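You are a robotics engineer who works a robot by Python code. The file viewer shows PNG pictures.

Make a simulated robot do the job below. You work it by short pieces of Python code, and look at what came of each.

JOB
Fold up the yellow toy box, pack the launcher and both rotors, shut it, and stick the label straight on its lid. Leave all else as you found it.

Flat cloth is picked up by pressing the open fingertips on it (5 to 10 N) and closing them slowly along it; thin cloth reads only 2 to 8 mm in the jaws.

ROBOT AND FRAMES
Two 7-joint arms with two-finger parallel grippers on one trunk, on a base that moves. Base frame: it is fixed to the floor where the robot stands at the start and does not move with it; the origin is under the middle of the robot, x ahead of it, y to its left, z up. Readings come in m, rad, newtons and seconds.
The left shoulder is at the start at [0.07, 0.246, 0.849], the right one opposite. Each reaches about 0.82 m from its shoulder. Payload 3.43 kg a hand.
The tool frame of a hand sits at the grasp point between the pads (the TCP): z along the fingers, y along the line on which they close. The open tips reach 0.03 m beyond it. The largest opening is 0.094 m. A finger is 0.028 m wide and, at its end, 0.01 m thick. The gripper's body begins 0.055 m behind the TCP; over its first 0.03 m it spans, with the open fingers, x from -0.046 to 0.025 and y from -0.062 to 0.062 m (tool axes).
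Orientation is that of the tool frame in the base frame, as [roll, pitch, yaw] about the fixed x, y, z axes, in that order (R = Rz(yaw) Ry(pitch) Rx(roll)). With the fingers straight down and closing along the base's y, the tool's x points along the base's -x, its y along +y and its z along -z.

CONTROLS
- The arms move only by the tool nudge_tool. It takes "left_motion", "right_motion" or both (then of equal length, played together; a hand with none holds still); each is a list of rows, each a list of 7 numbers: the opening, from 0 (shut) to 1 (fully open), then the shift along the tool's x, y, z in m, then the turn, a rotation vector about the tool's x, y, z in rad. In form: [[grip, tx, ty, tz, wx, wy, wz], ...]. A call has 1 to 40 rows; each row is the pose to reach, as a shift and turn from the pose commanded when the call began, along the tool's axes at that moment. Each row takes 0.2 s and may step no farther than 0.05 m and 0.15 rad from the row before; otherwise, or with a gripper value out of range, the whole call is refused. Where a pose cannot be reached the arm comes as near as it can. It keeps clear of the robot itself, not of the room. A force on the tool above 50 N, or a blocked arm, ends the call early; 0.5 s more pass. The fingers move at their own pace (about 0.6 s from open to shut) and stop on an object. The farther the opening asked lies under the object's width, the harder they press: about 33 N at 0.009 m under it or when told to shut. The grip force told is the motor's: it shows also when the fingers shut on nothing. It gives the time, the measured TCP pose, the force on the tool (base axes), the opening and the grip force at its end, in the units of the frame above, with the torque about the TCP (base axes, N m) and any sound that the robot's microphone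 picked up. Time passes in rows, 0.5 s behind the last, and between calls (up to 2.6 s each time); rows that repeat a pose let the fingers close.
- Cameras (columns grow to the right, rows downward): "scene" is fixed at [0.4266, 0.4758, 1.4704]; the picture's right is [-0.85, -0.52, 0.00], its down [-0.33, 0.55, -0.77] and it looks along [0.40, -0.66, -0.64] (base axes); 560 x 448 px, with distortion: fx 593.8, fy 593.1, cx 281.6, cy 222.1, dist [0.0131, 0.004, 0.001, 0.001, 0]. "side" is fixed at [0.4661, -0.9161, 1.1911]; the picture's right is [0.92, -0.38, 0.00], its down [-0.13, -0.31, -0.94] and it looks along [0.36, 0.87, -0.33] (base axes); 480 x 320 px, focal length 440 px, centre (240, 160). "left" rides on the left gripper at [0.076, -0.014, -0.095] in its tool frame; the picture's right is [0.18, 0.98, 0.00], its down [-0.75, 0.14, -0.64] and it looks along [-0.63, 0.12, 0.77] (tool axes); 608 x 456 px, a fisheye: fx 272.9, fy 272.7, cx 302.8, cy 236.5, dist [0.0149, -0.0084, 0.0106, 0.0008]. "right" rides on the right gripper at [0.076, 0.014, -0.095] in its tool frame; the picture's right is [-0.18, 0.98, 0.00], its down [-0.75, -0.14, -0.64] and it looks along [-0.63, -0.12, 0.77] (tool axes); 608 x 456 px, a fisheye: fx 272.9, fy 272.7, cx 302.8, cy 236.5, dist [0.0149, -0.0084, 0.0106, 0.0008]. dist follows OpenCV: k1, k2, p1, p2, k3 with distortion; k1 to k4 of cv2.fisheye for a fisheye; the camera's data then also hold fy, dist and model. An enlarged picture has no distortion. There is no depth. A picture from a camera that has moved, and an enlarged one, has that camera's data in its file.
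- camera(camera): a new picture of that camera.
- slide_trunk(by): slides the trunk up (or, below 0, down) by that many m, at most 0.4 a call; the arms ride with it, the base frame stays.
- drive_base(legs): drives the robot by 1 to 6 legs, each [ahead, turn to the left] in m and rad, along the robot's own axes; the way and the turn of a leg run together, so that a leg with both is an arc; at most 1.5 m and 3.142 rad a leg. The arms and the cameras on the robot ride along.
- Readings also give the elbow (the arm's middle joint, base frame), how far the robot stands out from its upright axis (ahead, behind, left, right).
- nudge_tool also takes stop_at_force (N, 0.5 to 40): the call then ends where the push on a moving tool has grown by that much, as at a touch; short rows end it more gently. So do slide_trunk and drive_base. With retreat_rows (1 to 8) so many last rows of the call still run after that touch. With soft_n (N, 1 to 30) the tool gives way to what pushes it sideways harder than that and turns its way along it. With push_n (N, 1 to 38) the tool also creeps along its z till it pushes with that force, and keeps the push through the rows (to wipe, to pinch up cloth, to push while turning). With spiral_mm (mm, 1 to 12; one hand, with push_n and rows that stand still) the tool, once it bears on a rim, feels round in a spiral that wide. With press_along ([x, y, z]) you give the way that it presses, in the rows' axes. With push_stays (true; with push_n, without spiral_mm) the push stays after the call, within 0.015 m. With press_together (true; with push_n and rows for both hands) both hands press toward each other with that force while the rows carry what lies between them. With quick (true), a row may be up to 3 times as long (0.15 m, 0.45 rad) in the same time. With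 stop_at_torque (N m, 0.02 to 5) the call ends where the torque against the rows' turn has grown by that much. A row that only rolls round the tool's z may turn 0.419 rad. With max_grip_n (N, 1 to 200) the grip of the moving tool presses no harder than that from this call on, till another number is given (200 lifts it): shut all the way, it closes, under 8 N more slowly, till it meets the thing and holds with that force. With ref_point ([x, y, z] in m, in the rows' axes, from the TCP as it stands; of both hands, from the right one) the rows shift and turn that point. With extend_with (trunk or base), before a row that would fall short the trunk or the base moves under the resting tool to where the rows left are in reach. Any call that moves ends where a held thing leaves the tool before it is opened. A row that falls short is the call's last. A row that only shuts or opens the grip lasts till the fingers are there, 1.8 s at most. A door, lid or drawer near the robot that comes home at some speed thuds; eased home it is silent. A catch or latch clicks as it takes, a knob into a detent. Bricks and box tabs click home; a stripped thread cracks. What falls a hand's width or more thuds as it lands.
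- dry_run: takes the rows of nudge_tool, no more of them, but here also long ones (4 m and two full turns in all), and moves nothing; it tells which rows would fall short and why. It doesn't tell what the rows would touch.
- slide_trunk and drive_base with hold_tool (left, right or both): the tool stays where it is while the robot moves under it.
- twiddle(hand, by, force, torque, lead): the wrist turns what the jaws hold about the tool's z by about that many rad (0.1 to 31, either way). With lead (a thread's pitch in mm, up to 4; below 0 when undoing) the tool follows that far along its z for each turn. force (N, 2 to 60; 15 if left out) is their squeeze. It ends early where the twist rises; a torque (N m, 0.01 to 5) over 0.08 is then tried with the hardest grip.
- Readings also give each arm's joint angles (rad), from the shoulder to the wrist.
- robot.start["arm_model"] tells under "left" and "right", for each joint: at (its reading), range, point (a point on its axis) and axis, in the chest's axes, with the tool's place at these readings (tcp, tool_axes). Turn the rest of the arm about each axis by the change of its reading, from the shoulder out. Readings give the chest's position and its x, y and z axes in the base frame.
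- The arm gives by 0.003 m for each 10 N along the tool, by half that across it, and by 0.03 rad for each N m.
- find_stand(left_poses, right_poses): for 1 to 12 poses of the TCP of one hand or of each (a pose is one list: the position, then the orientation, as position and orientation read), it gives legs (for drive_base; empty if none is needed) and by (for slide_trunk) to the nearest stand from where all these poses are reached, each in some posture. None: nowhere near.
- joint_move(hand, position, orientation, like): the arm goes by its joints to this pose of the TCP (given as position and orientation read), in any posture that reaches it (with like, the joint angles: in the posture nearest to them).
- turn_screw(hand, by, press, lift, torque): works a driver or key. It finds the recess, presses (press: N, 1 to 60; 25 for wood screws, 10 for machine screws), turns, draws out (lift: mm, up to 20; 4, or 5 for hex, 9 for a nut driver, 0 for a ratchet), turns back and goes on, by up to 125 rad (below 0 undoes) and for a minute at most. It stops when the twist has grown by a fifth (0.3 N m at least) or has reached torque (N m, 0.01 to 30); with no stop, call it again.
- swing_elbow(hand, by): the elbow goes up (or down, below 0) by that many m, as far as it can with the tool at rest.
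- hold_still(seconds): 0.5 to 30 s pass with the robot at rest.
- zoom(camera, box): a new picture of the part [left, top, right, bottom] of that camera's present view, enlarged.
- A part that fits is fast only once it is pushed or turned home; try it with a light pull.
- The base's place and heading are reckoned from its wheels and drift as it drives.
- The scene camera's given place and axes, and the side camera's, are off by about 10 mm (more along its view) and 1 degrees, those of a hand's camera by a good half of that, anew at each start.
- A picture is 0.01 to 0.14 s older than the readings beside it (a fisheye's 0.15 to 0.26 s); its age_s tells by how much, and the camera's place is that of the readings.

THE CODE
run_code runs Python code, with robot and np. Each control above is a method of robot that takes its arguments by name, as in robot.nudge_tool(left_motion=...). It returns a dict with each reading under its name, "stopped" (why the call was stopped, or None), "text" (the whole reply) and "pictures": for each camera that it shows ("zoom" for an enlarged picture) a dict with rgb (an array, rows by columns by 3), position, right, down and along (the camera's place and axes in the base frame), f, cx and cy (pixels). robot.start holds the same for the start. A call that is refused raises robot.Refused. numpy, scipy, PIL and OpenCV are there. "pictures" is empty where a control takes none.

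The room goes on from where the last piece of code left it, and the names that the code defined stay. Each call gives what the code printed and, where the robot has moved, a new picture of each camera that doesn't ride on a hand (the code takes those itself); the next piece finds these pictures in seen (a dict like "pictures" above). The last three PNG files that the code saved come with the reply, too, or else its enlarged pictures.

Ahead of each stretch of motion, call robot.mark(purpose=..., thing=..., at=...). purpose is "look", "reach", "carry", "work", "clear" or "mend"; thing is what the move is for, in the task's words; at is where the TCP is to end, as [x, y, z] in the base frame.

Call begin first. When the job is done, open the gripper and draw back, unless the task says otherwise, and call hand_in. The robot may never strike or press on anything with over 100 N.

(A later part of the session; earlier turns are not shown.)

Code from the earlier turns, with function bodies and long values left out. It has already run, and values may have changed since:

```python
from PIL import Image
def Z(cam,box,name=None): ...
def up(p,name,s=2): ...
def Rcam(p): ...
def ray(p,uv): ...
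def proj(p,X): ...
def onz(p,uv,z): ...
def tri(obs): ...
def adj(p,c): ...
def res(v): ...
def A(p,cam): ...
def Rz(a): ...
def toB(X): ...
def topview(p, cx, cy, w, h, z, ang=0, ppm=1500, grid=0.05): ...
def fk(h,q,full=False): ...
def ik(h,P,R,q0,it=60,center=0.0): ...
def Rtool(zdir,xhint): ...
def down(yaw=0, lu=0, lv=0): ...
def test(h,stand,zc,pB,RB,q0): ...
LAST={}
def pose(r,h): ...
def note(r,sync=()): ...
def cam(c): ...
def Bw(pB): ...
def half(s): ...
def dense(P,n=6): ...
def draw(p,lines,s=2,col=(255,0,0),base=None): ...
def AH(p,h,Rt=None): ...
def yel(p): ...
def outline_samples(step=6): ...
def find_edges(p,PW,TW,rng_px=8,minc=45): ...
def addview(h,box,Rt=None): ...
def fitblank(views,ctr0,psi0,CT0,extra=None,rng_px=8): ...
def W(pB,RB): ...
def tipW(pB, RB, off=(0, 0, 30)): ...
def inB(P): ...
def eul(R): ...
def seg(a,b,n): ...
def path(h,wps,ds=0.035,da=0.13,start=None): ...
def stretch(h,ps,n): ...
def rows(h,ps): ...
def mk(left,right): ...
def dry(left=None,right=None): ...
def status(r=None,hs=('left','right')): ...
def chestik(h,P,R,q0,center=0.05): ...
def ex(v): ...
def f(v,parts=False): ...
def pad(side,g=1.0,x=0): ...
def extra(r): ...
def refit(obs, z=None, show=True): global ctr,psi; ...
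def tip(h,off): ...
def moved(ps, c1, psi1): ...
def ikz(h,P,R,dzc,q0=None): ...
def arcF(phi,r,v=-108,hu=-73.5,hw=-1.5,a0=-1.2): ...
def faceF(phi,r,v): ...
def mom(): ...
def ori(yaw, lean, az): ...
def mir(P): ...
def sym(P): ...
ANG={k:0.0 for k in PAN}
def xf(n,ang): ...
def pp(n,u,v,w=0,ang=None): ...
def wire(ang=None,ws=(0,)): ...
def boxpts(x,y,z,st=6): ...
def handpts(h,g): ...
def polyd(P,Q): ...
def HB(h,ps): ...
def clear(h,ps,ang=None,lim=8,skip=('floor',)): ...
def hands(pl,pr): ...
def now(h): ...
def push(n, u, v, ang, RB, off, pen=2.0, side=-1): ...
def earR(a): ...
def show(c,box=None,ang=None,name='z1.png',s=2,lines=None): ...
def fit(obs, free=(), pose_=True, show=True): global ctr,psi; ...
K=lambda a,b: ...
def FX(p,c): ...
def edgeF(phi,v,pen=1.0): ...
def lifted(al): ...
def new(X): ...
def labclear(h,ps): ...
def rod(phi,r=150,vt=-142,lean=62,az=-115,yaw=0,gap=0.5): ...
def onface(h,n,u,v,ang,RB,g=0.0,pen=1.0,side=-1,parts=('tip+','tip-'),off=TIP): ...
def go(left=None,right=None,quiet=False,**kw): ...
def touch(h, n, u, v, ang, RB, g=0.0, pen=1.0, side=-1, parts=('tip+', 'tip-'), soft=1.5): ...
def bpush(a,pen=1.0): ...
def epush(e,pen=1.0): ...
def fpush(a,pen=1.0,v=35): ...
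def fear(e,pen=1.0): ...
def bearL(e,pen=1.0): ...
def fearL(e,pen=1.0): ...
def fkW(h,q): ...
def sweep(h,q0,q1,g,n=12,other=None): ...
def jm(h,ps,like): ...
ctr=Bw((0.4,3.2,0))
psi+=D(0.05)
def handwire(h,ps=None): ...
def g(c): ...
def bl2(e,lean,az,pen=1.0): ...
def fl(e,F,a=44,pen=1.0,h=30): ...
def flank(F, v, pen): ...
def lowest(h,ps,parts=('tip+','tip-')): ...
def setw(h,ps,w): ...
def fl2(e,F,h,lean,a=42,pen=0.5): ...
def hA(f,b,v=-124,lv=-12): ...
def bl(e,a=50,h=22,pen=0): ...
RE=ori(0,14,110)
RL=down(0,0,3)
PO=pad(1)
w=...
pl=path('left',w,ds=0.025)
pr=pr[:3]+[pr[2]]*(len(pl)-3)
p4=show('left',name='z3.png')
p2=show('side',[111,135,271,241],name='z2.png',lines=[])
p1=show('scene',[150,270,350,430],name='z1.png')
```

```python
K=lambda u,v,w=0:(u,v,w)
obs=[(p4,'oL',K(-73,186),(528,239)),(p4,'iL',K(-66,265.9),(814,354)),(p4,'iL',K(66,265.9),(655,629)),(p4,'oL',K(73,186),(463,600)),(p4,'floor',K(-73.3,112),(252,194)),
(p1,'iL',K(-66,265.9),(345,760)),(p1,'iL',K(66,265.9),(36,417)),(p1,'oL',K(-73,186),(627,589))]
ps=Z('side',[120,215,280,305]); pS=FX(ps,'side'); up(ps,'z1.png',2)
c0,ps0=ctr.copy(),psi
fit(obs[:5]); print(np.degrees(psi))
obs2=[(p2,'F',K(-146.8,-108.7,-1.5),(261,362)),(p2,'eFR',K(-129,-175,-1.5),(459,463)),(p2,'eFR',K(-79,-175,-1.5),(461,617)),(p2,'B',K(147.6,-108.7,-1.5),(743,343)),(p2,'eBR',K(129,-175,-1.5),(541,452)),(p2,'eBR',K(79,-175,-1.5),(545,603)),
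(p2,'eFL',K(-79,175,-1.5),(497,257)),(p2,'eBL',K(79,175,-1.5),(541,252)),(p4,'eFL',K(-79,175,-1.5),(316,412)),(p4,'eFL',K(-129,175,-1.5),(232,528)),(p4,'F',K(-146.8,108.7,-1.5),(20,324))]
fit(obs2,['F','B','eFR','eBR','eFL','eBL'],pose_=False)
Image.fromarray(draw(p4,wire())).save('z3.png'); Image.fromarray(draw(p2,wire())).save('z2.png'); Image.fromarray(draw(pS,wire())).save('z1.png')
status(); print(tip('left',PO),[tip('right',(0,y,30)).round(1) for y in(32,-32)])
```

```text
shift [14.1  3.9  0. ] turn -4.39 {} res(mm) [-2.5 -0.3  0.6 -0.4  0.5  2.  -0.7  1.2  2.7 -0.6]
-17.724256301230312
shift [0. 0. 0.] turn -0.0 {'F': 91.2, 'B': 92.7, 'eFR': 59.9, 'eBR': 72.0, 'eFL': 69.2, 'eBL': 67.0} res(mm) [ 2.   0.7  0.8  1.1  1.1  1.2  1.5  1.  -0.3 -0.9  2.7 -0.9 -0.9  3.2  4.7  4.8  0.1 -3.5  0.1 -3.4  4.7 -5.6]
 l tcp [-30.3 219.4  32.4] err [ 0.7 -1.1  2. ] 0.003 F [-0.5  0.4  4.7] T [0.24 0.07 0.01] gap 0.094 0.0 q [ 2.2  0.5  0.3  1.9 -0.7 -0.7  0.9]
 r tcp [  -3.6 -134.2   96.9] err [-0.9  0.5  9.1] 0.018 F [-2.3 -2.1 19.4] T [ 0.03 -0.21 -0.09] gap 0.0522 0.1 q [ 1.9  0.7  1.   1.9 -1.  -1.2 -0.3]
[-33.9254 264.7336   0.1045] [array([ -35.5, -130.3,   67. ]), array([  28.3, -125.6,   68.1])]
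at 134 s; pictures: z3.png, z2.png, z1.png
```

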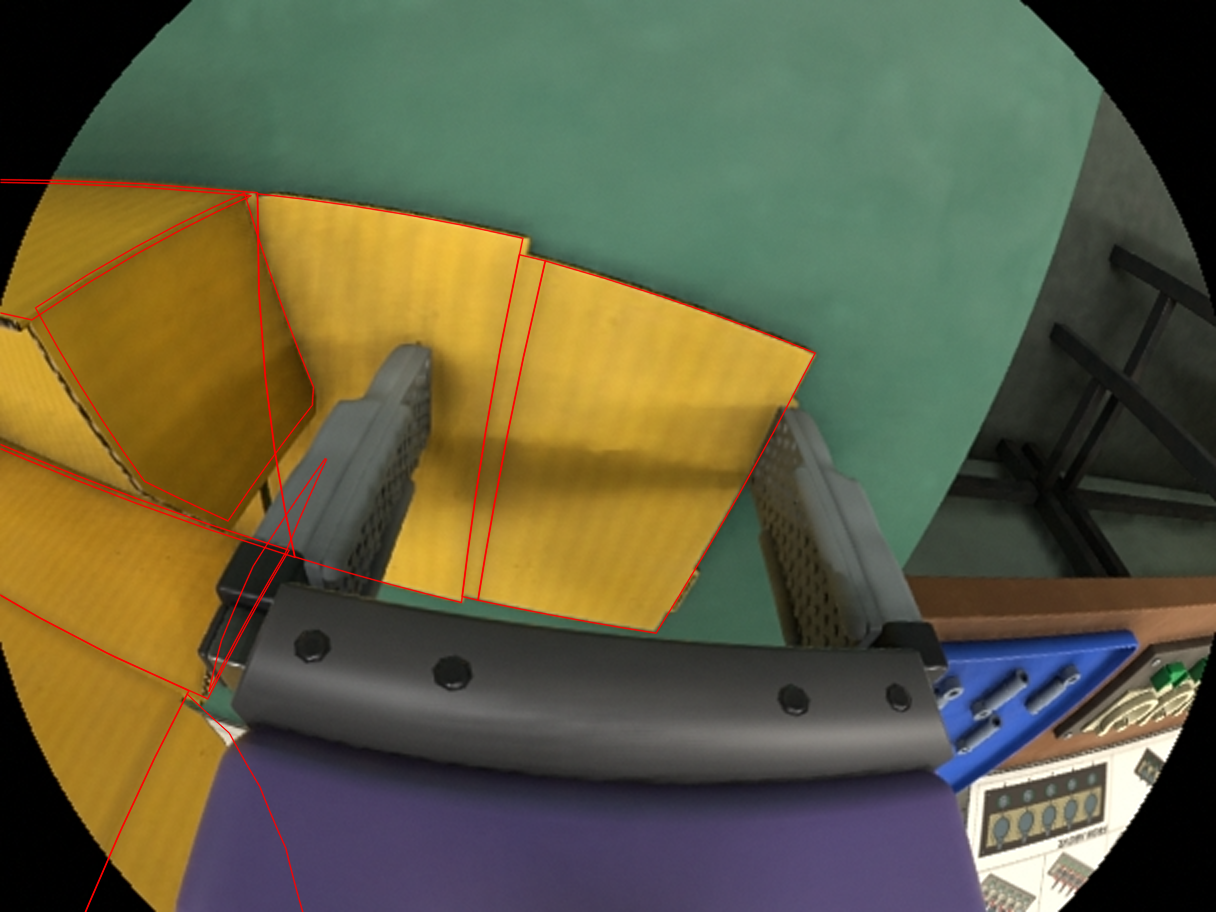

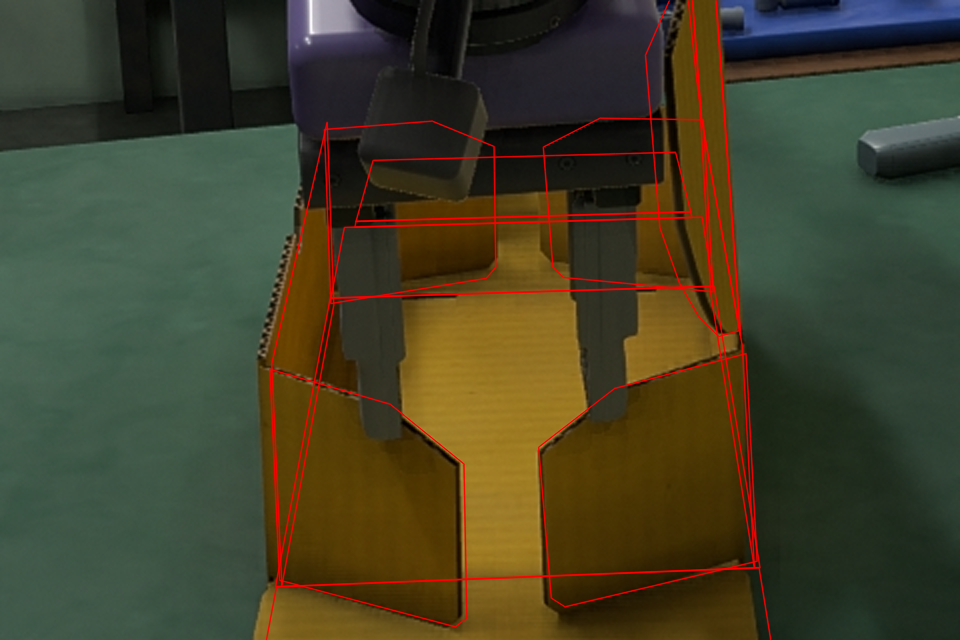

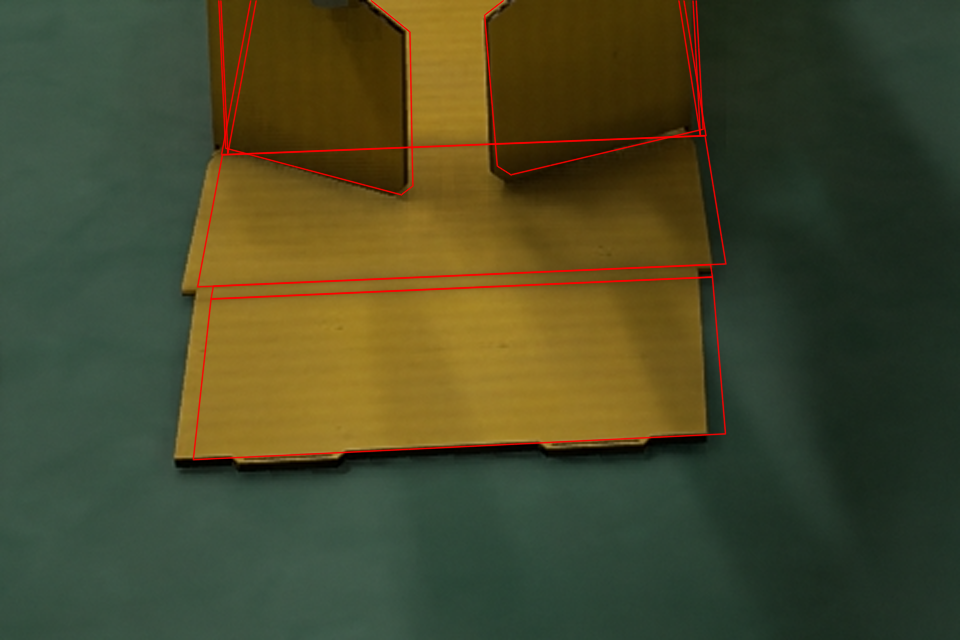

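```python
obs3=[(pS,'iR',K(-66,-265.9),(176,459)),(pS,'iR',K(66,-265.9),(707,436)),(pS,'oR',K(-73,-186),(183,291)),(pS,'oR',K(73,-186),(711,270))]
fit(obs[:5]+obs3); print(np.degrees(psi),ctr)
fit(obs2,['F','B','eFR','eBR','eFL','eBL'],pose_=False)
print(tip('left',PO),tip('left',pad(-1)))
for n,s in(('eFL',-1),('eBL',1)): print(n,[pp(n,s*u,175,-3).round(1) for u in(79,129)])
# finger outline check in the left picture
def fingerlines(h):
    P,R=pose(LAST,h); a=LAST[h+'_finger_gap']*500; out=[]
    for s in(1,-1):
        for (xw,t,z0,z1) in((14,10,30,8),(17,15,8,-55)):
            for y in(a,a+t):
                out.append(np.array([P+R@np.array([x,s*y,z])/1000 for x,z in((xw,z1),(xw,z0),(-xw,z0),(-xw,z1))]))
    return out
im=draw(p4,wire()); im=draw(p4,fingerlines('left'),col=(0,255,255),base=im); Image.fromarray(im).save('z3.png')
im=draw(p2,fingerlines('right'),col=(0,255,255)); Image.fromarray(im).save('z2.png')
im=draw(p1,wire()); im=draw(p1,fingerlines('left'),col=(0,255,255),base=im); Image.fromarray(im).save('z1.png')
```

```text
shift [-2.  -0.4  0. ] turn -0.53 {} res(mm) [-1.8 -0.7  0.6  0.4 -0.8  2.1 -1.9  0.8  3.1 -2.2 -0.2  0.4  0.5  0.4  0.4 -1.4  0.7 -1.2]
-18.25232001273151 [ 0.6945 -0.136   0.8028]
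shift [0. 0. 0.] turn -0.0 {'F': 92.1, 'B': 90.7, 'eFR': 63.6, 'eBR': 67.9, 'eFL': 69.4, 'eBL': 68.3} res(mm) [-0.1  0.7  0.5  0.3 -0.1  0.2  1.2  1.5  0.1 -0.8  1.1 -0.2 -1.4  4.2  3.6  3.7  0.  -5.3  0.3 -4.8  5.3 -5. ]
[-34.4131 264.8128   0.1045] [-26.1559 171.1919   4.7693]
eFL [array([-11.6, 133.4,   1.9]), array([ -9.8, 133.4,  51.9])]
eBL [array([ 12.2, 134.6,   3.5]), array([ 11.6, 134.6,  53.5])]
at 134 s; pictures: z3.png, z2.png, z1.png
```

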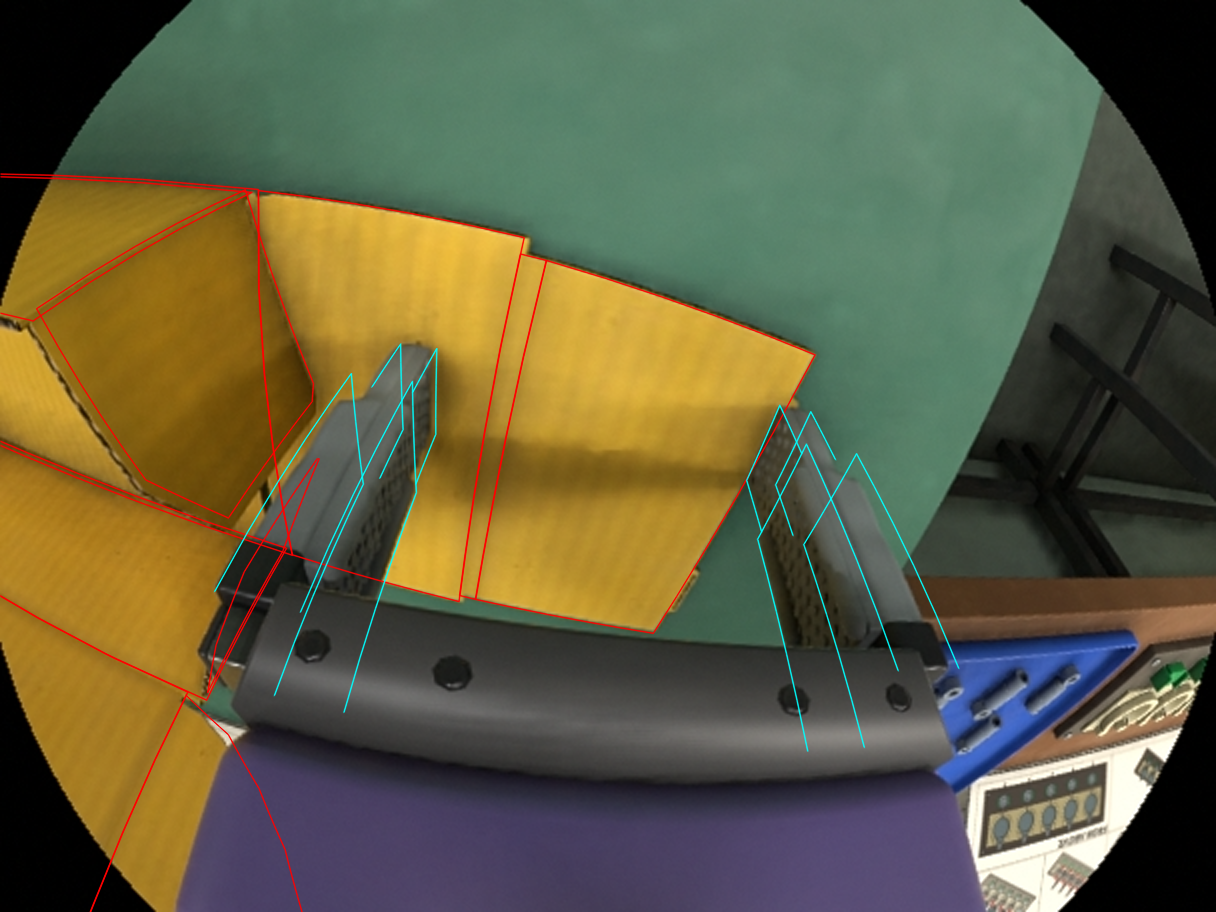

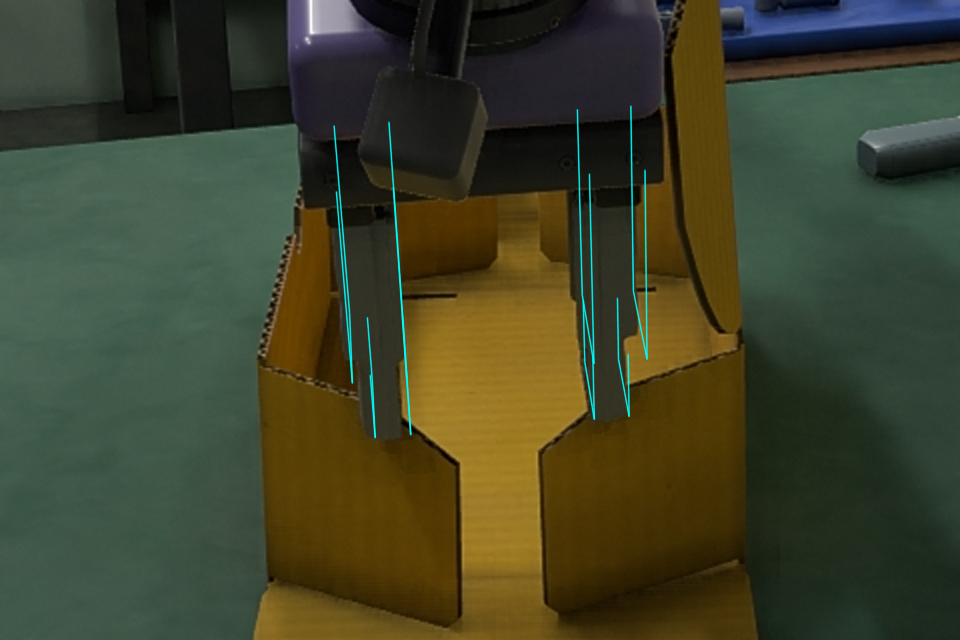

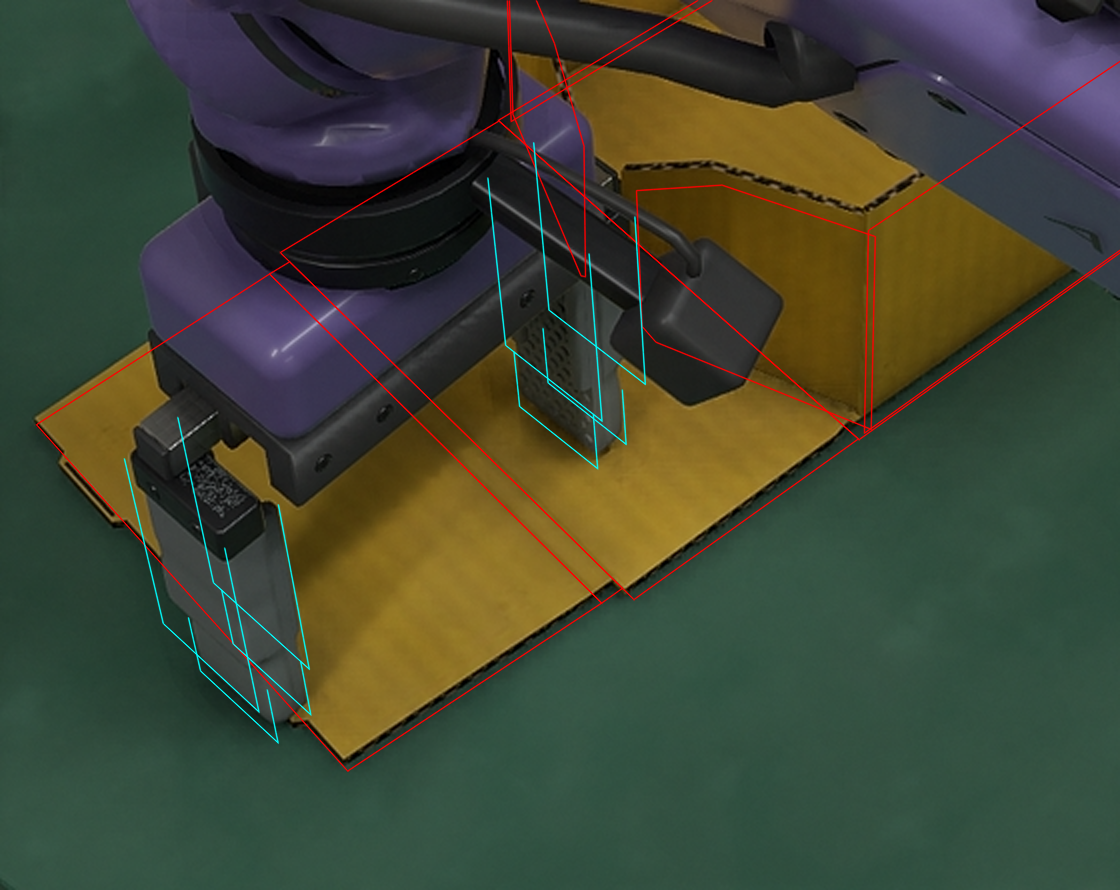

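```python
a=Z('scene',[260,300,350,385]); up(a,'z1.png',2)
b=show('left',[40,70,260,300],name='z2.png')
c=Z('side',[180,160,230,193]); up(c,'z3.png',2)
```

```text
at 134 s; pictures: z1.png, z2.png, z3.png
```

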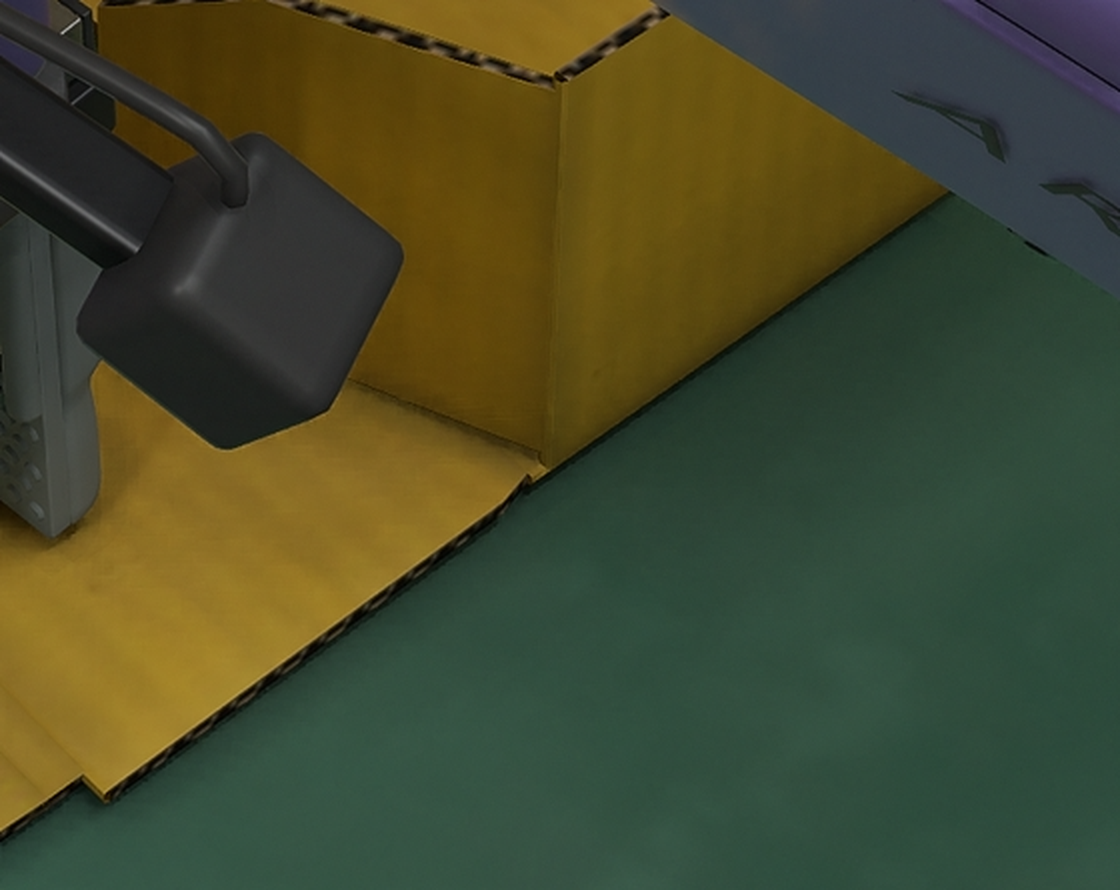

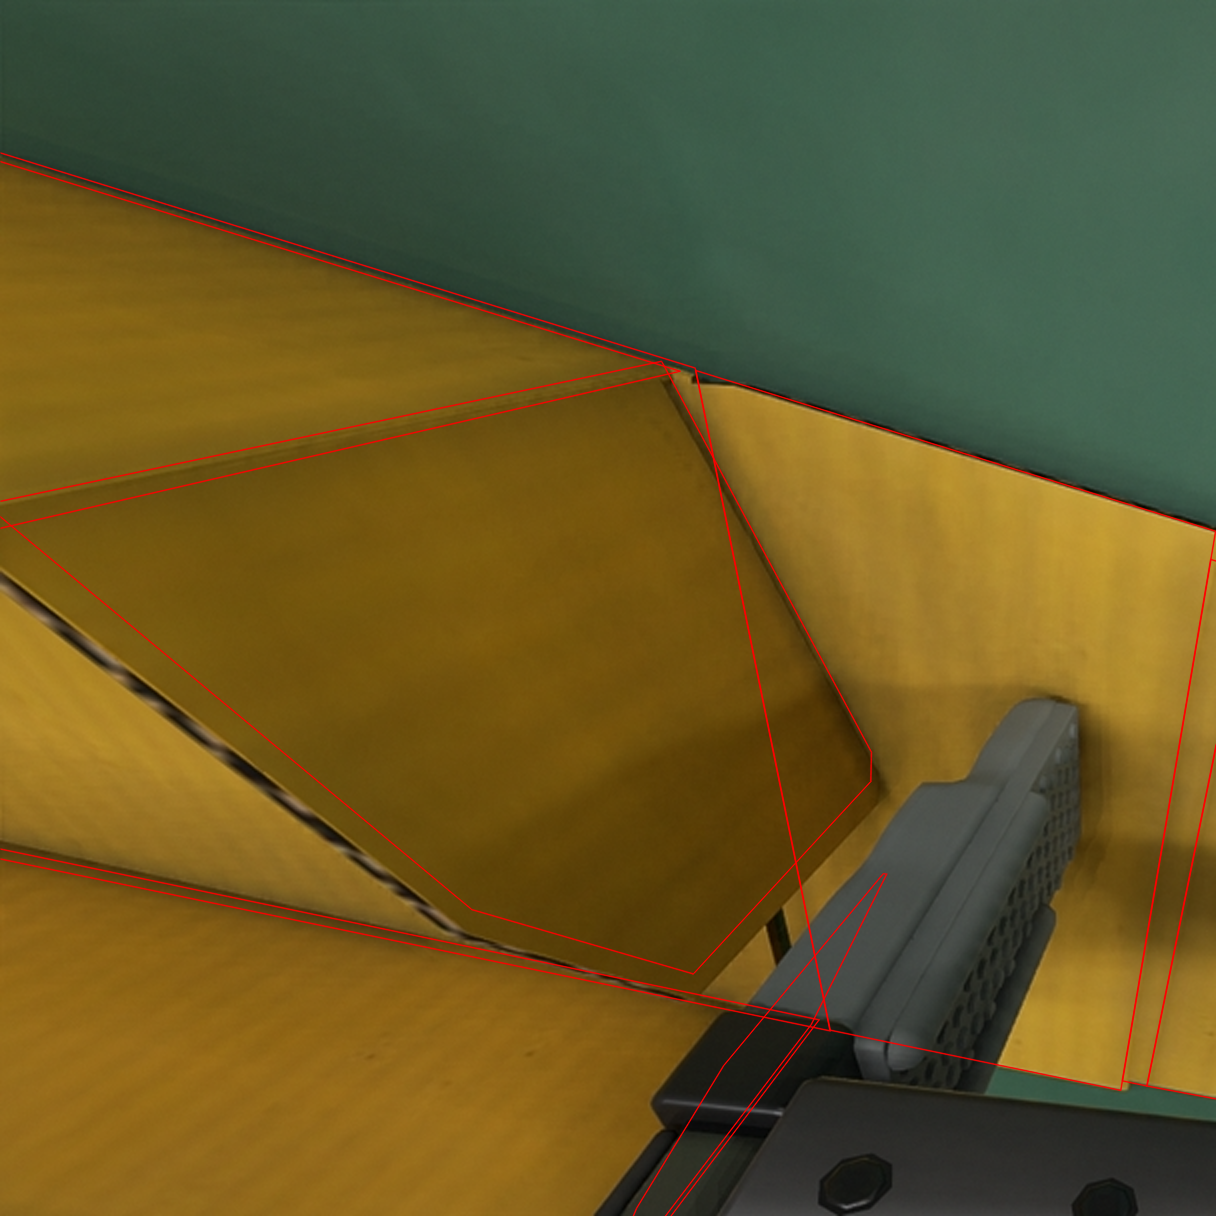

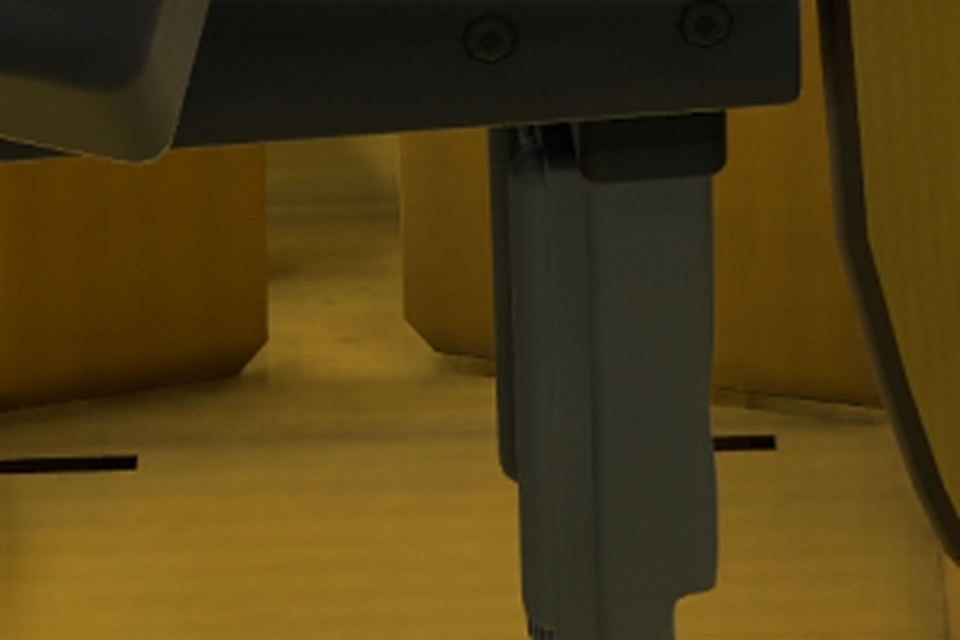

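```python
RL=down(0,0,3); PI=pad(-1)
w=[(*tipW((-24,169,14),RL,PI),1.0),(*tipW((-16,152,15),RL,PI),1.0),(*tipW((-15,130,15),RL,PI),1.0,0.011),(*tipW((-15,122,15),RL,PI),1.0,0.004),(*tipW((-15,122,15),RL,PI),1.0),(*tipW((-14,140,15),RL,PI),1.0),(*tipW((-8,157,15),RL,PI),1.0),(*tipW((4,160,15),RL,PI),1.0),(*tipW((8,159,15),RL,PI),1.0)]
pl=path('left',w,ds=0.025)
for a in pl: print(inB(a[0]).round(0),clear('left',a,lim=5))
dry(pl)
robot.mark(purpose='mend',thing='yellow toy box: left ears in again after they sprang back',at=pl[5][0].tolist())
r=go(pl)
ANG['eFL']=92
p4=show('left',name='z3.png'); p2=show('side',[111,135,271,241],name='z2.png',lines=[])
```

```text
[-24. 218.  41.] {}
[-16. 201.  42.] {'fin-:eFL': 4.7}
[-16. 193.  42.] {'tip-:eFL': 1.5, 'fin-:eFL': 0.0}
[-15. 186.  42.] {'tip-:eFL': 0.0, 'fin-:eFL': 0.0}
[-15. 179.  42.] {'tip-:eFL': 0.0, 'fin-:eFL': 0.0}
[-15. 175.  42.] {'tip-:eFL': 0.0, 'fin-:eFL': 0.0}
[-15. 171.  42.] {'tip-:eFL': 0.1, 'fin-:eFL': 0.0}
[-15. 171.  42.] {'tip-:eFL': 0.1, 'fin-:eFL': 0.0}
[-14. 189.  42.] {'tip-:eFL': 0.0, 'fin-:eFL': 0.0}
[ -8. 206.  42.] {}
[  4. 209.  42.] {}
[  8. 208.  42.] {}
DRY 12 every row is in reach
 l tcp [ 10.3 206.4  42.7] err [ 2.3 -1.2  0.2] 0.006 F [-0.2  0.  -0.3] T [ 0.01 -0.03  0.02] gap 0.094 0.0 q [ 2.2  0.4  0.4  1.7 -0.6 -0.8  0.8]
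 r tcp [  -0.4 -133.9   96.9] err [-0.9  0.4  9.1] 0.016 F [-3.5 -4.1 20.6] T [ 0.07 -0.21 -0.09] gap 0.0521 0.1 q [ 1.9  0.7  1.   1.9 -1.  -1.2 -0.3]
at 137 s; pictures: scene, side, z3.png, z2.png
```

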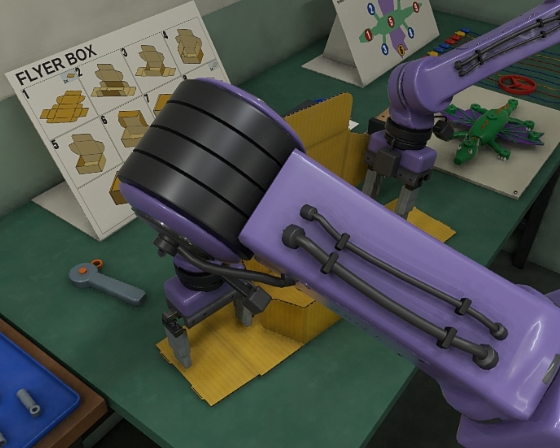

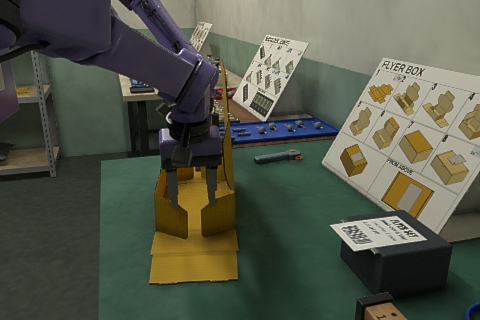

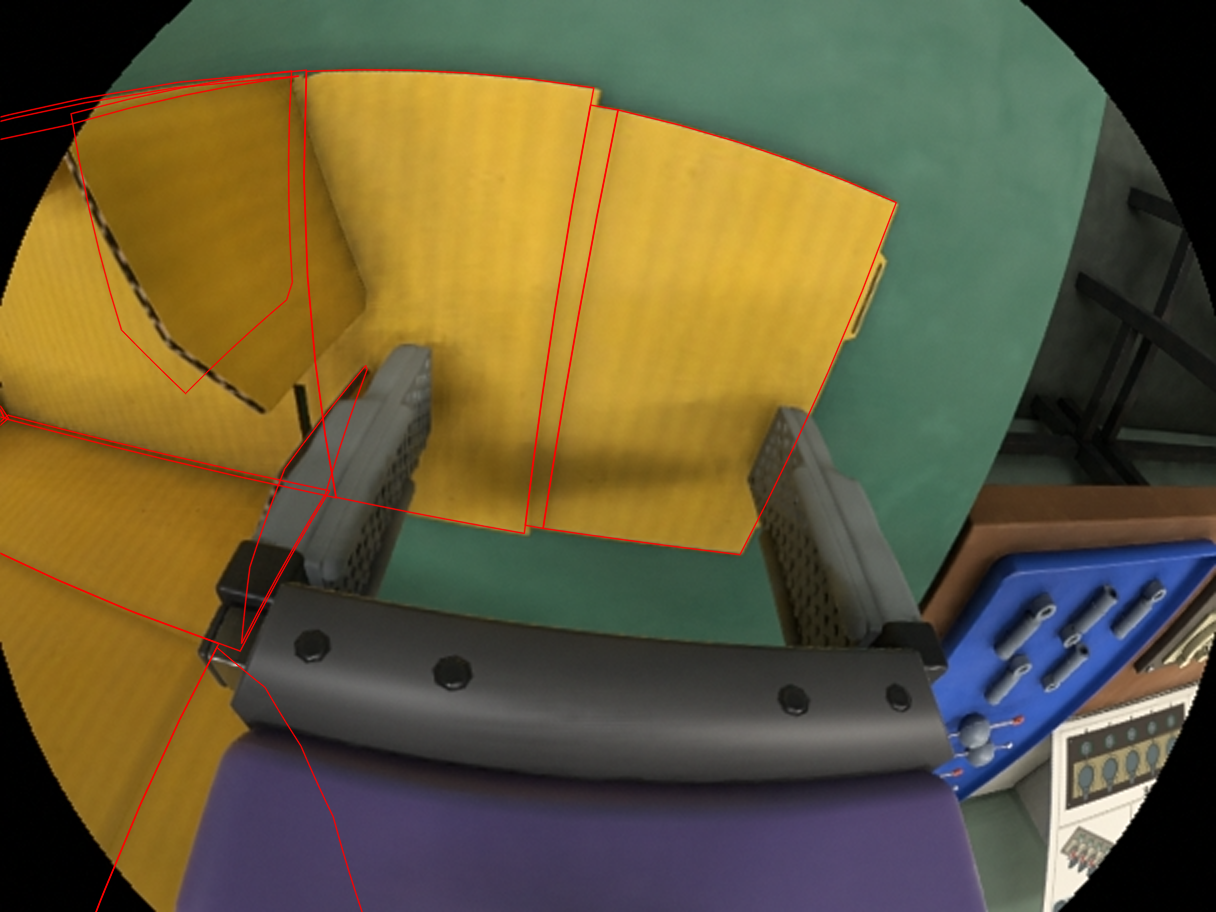

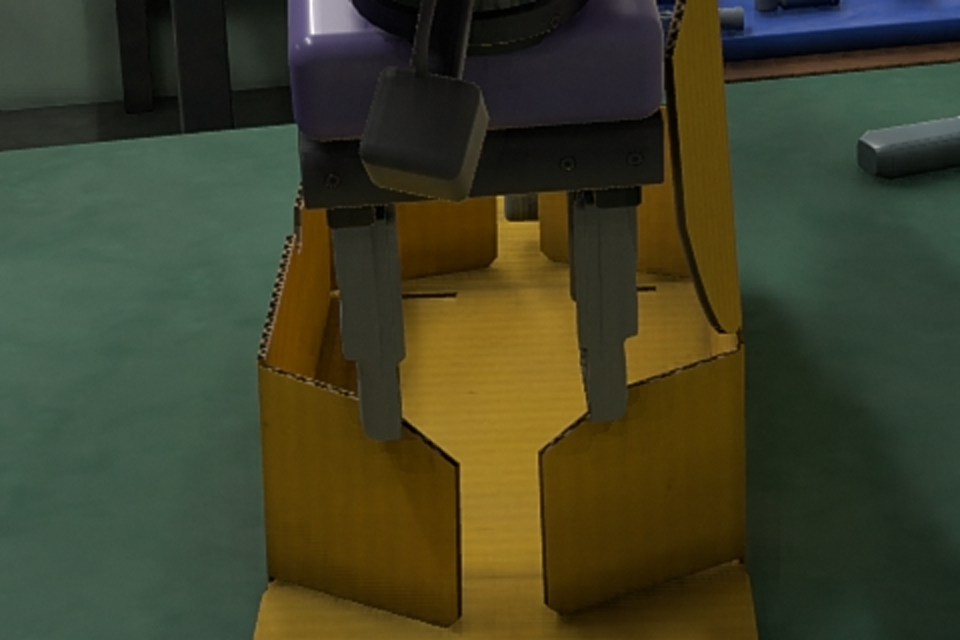

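```python
import linecache
fn=ori.__code__.co_filename; print(fn)
ks=[k for k in linecache.cache if k.startswith(fn[:6])]
print(len(ks),ks[:5])
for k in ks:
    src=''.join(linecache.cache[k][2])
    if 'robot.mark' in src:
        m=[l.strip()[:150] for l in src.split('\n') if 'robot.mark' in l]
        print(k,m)
```

```text
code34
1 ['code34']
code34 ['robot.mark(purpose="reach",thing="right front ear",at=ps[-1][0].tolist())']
at 137 s; pictures: none, as the robot has not moved
```

```python
ks=sorted([k for k in linecache.cache if k.startswith('code') and k[4:].isdigit()],key=lambda k:int(k[4:]))
print(ks)
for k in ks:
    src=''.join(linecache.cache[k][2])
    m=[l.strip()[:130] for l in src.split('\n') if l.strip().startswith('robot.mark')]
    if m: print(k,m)
```

```text
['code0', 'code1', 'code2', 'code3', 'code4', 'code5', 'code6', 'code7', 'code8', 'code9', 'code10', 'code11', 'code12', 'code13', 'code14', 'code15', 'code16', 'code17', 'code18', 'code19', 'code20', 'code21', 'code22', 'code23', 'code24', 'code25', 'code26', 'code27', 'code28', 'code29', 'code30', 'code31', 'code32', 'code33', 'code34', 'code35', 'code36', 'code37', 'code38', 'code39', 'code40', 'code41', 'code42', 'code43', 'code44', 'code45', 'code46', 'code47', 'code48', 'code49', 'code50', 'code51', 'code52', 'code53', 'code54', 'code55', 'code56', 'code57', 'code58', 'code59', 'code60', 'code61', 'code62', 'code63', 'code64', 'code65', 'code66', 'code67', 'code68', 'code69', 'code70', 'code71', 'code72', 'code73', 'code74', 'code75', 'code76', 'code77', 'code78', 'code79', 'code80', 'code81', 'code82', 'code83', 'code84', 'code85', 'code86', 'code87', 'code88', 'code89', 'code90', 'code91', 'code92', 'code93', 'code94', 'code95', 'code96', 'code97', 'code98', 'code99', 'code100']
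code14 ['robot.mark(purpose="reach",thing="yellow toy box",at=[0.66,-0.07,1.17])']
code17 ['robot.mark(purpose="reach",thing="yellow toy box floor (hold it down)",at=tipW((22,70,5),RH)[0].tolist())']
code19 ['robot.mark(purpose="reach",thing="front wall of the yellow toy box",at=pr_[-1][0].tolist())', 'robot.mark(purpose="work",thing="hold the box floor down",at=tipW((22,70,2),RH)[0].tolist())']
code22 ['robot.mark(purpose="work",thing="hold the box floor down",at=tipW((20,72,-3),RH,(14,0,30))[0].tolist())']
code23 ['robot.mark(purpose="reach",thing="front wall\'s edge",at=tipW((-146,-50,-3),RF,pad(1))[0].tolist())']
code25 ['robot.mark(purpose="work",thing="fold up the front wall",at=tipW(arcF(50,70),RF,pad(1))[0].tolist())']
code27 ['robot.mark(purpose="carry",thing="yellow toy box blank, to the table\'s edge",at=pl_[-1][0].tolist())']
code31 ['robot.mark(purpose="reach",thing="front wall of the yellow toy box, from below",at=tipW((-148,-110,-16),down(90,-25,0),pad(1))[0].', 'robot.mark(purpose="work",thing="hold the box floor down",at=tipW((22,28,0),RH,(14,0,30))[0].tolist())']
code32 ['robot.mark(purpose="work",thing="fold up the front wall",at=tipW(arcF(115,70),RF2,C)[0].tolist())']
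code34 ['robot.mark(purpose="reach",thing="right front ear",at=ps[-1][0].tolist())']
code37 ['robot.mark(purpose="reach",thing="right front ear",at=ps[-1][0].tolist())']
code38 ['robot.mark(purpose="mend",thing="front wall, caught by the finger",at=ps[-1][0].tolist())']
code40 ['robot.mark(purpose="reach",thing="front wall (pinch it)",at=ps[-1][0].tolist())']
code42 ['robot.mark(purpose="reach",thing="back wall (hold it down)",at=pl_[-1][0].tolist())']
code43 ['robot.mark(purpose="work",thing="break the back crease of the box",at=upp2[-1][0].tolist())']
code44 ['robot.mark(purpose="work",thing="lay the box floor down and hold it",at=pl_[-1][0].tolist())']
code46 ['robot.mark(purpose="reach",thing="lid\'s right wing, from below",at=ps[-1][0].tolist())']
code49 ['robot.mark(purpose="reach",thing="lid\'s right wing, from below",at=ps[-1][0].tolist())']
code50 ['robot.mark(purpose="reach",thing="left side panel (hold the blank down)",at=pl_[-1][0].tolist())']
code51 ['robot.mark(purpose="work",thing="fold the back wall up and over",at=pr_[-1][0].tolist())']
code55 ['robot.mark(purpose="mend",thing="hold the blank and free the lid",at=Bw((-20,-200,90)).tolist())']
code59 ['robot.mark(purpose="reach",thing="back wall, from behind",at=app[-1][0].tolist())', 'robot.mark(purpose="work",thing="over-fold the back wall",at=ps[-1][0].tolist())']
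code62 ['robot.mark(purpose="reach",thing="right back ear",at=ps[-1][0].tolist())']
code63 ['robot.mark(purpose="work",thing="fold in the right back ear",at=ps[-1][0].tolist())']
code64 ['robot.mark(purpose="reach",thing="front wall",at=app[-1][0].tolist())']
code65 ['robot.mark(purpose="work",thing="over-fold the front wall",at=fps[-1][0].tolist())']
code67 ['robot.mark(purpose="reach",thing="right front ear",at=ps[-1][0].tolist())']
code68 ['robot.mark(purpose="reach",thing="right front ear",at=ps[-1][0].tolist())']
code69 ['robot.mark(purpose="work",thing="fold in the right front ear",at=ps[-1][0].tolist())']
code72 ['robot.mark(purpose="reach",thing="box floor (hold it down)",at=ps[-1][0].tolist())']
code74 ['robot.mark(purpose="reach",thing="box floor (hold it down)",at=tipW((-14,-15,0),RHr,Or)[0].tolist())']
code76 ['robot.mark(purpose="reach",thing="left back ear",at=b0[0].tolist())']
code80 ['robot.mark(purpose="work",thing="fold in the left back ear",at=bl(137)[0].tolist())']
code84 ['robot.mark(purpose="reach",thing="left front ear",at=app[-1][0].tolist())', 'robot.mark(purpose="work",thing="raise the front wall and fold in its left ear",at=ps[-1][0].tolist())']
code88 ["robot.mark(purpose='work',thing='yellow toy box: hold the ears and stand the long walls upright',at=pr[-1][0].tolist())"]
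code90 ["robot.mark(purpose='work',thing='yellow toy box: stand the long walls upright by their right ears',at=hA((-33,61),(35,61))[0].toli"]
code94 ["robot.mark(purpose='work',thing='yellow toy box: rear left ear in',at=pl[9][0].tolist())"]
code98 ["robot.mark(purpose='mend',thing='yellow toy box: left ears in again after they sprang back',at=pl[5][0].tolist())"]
at 137 s; pictures: none, as the robot has not moved
```

```python
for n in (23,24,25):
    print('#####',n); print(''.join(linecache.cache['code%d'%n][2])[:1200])
a=Z('scene',[160,325,215,380]); up(a,'z1.png',2)
b=Z('left',[365,190,425,250]); up(b,'z2.png',2)
c=Z('left',[175,160,235,220]); up(c,'z3.png',2)
```

```text
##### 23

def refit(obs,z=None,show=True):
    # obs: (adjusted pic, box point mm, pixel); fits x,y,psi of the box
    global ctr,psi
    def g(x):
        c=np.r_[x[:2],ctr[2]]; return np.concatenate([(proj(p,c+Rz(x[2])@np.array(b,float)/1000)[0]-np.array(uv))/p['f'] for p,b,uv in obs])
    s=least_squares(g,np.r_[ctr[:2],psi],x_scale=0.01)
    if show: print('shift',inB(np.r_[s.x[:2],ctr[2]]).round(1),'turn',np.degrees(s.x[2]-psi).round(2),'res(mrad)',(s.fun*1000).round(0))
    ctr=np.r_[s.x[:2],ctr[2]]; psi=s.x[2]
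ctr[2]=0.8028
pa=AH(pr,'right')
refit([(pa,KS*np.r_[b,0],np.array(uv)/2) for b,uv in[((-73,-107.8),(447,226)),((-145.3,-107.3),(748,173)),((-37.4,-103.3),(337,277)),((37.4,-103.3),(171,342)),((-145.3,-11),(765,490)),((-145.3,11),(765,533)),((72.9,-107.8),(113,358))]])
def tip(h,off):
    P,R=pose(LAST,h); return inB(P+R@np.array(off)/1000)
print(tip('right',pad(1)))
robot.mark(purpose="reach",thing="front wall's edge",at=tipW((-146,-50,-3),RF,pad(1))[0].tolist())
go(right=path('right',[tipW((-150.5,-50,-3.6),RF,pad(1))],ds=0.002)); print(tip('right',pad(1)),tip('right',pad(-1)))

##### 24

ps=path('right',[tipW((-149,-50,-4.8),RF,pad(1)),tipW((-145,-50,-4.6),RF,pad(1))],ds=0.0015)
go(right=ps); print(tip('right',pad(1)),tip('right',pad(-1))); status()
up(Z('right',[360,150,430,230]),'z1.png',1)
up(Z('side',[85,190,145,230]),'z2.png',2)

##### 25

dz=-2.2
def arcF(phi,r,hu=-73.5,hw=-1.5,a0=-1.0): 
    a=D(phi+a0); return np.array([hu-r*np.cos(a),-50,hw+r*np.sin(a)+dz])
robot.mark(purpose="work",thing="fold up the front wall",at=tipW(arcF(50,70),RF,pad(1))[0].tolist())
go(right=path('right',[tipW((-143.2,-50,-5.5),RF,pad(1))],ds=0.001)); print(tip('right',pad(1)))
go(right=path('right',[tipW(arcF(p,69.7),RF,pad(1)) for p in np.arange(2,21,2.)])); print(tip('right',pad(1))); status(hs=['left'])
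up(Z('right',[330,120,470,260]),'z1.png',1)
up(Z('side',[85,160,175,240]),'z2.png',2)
at 137 s; pictures: z1.png, z2.png, z3.png
```

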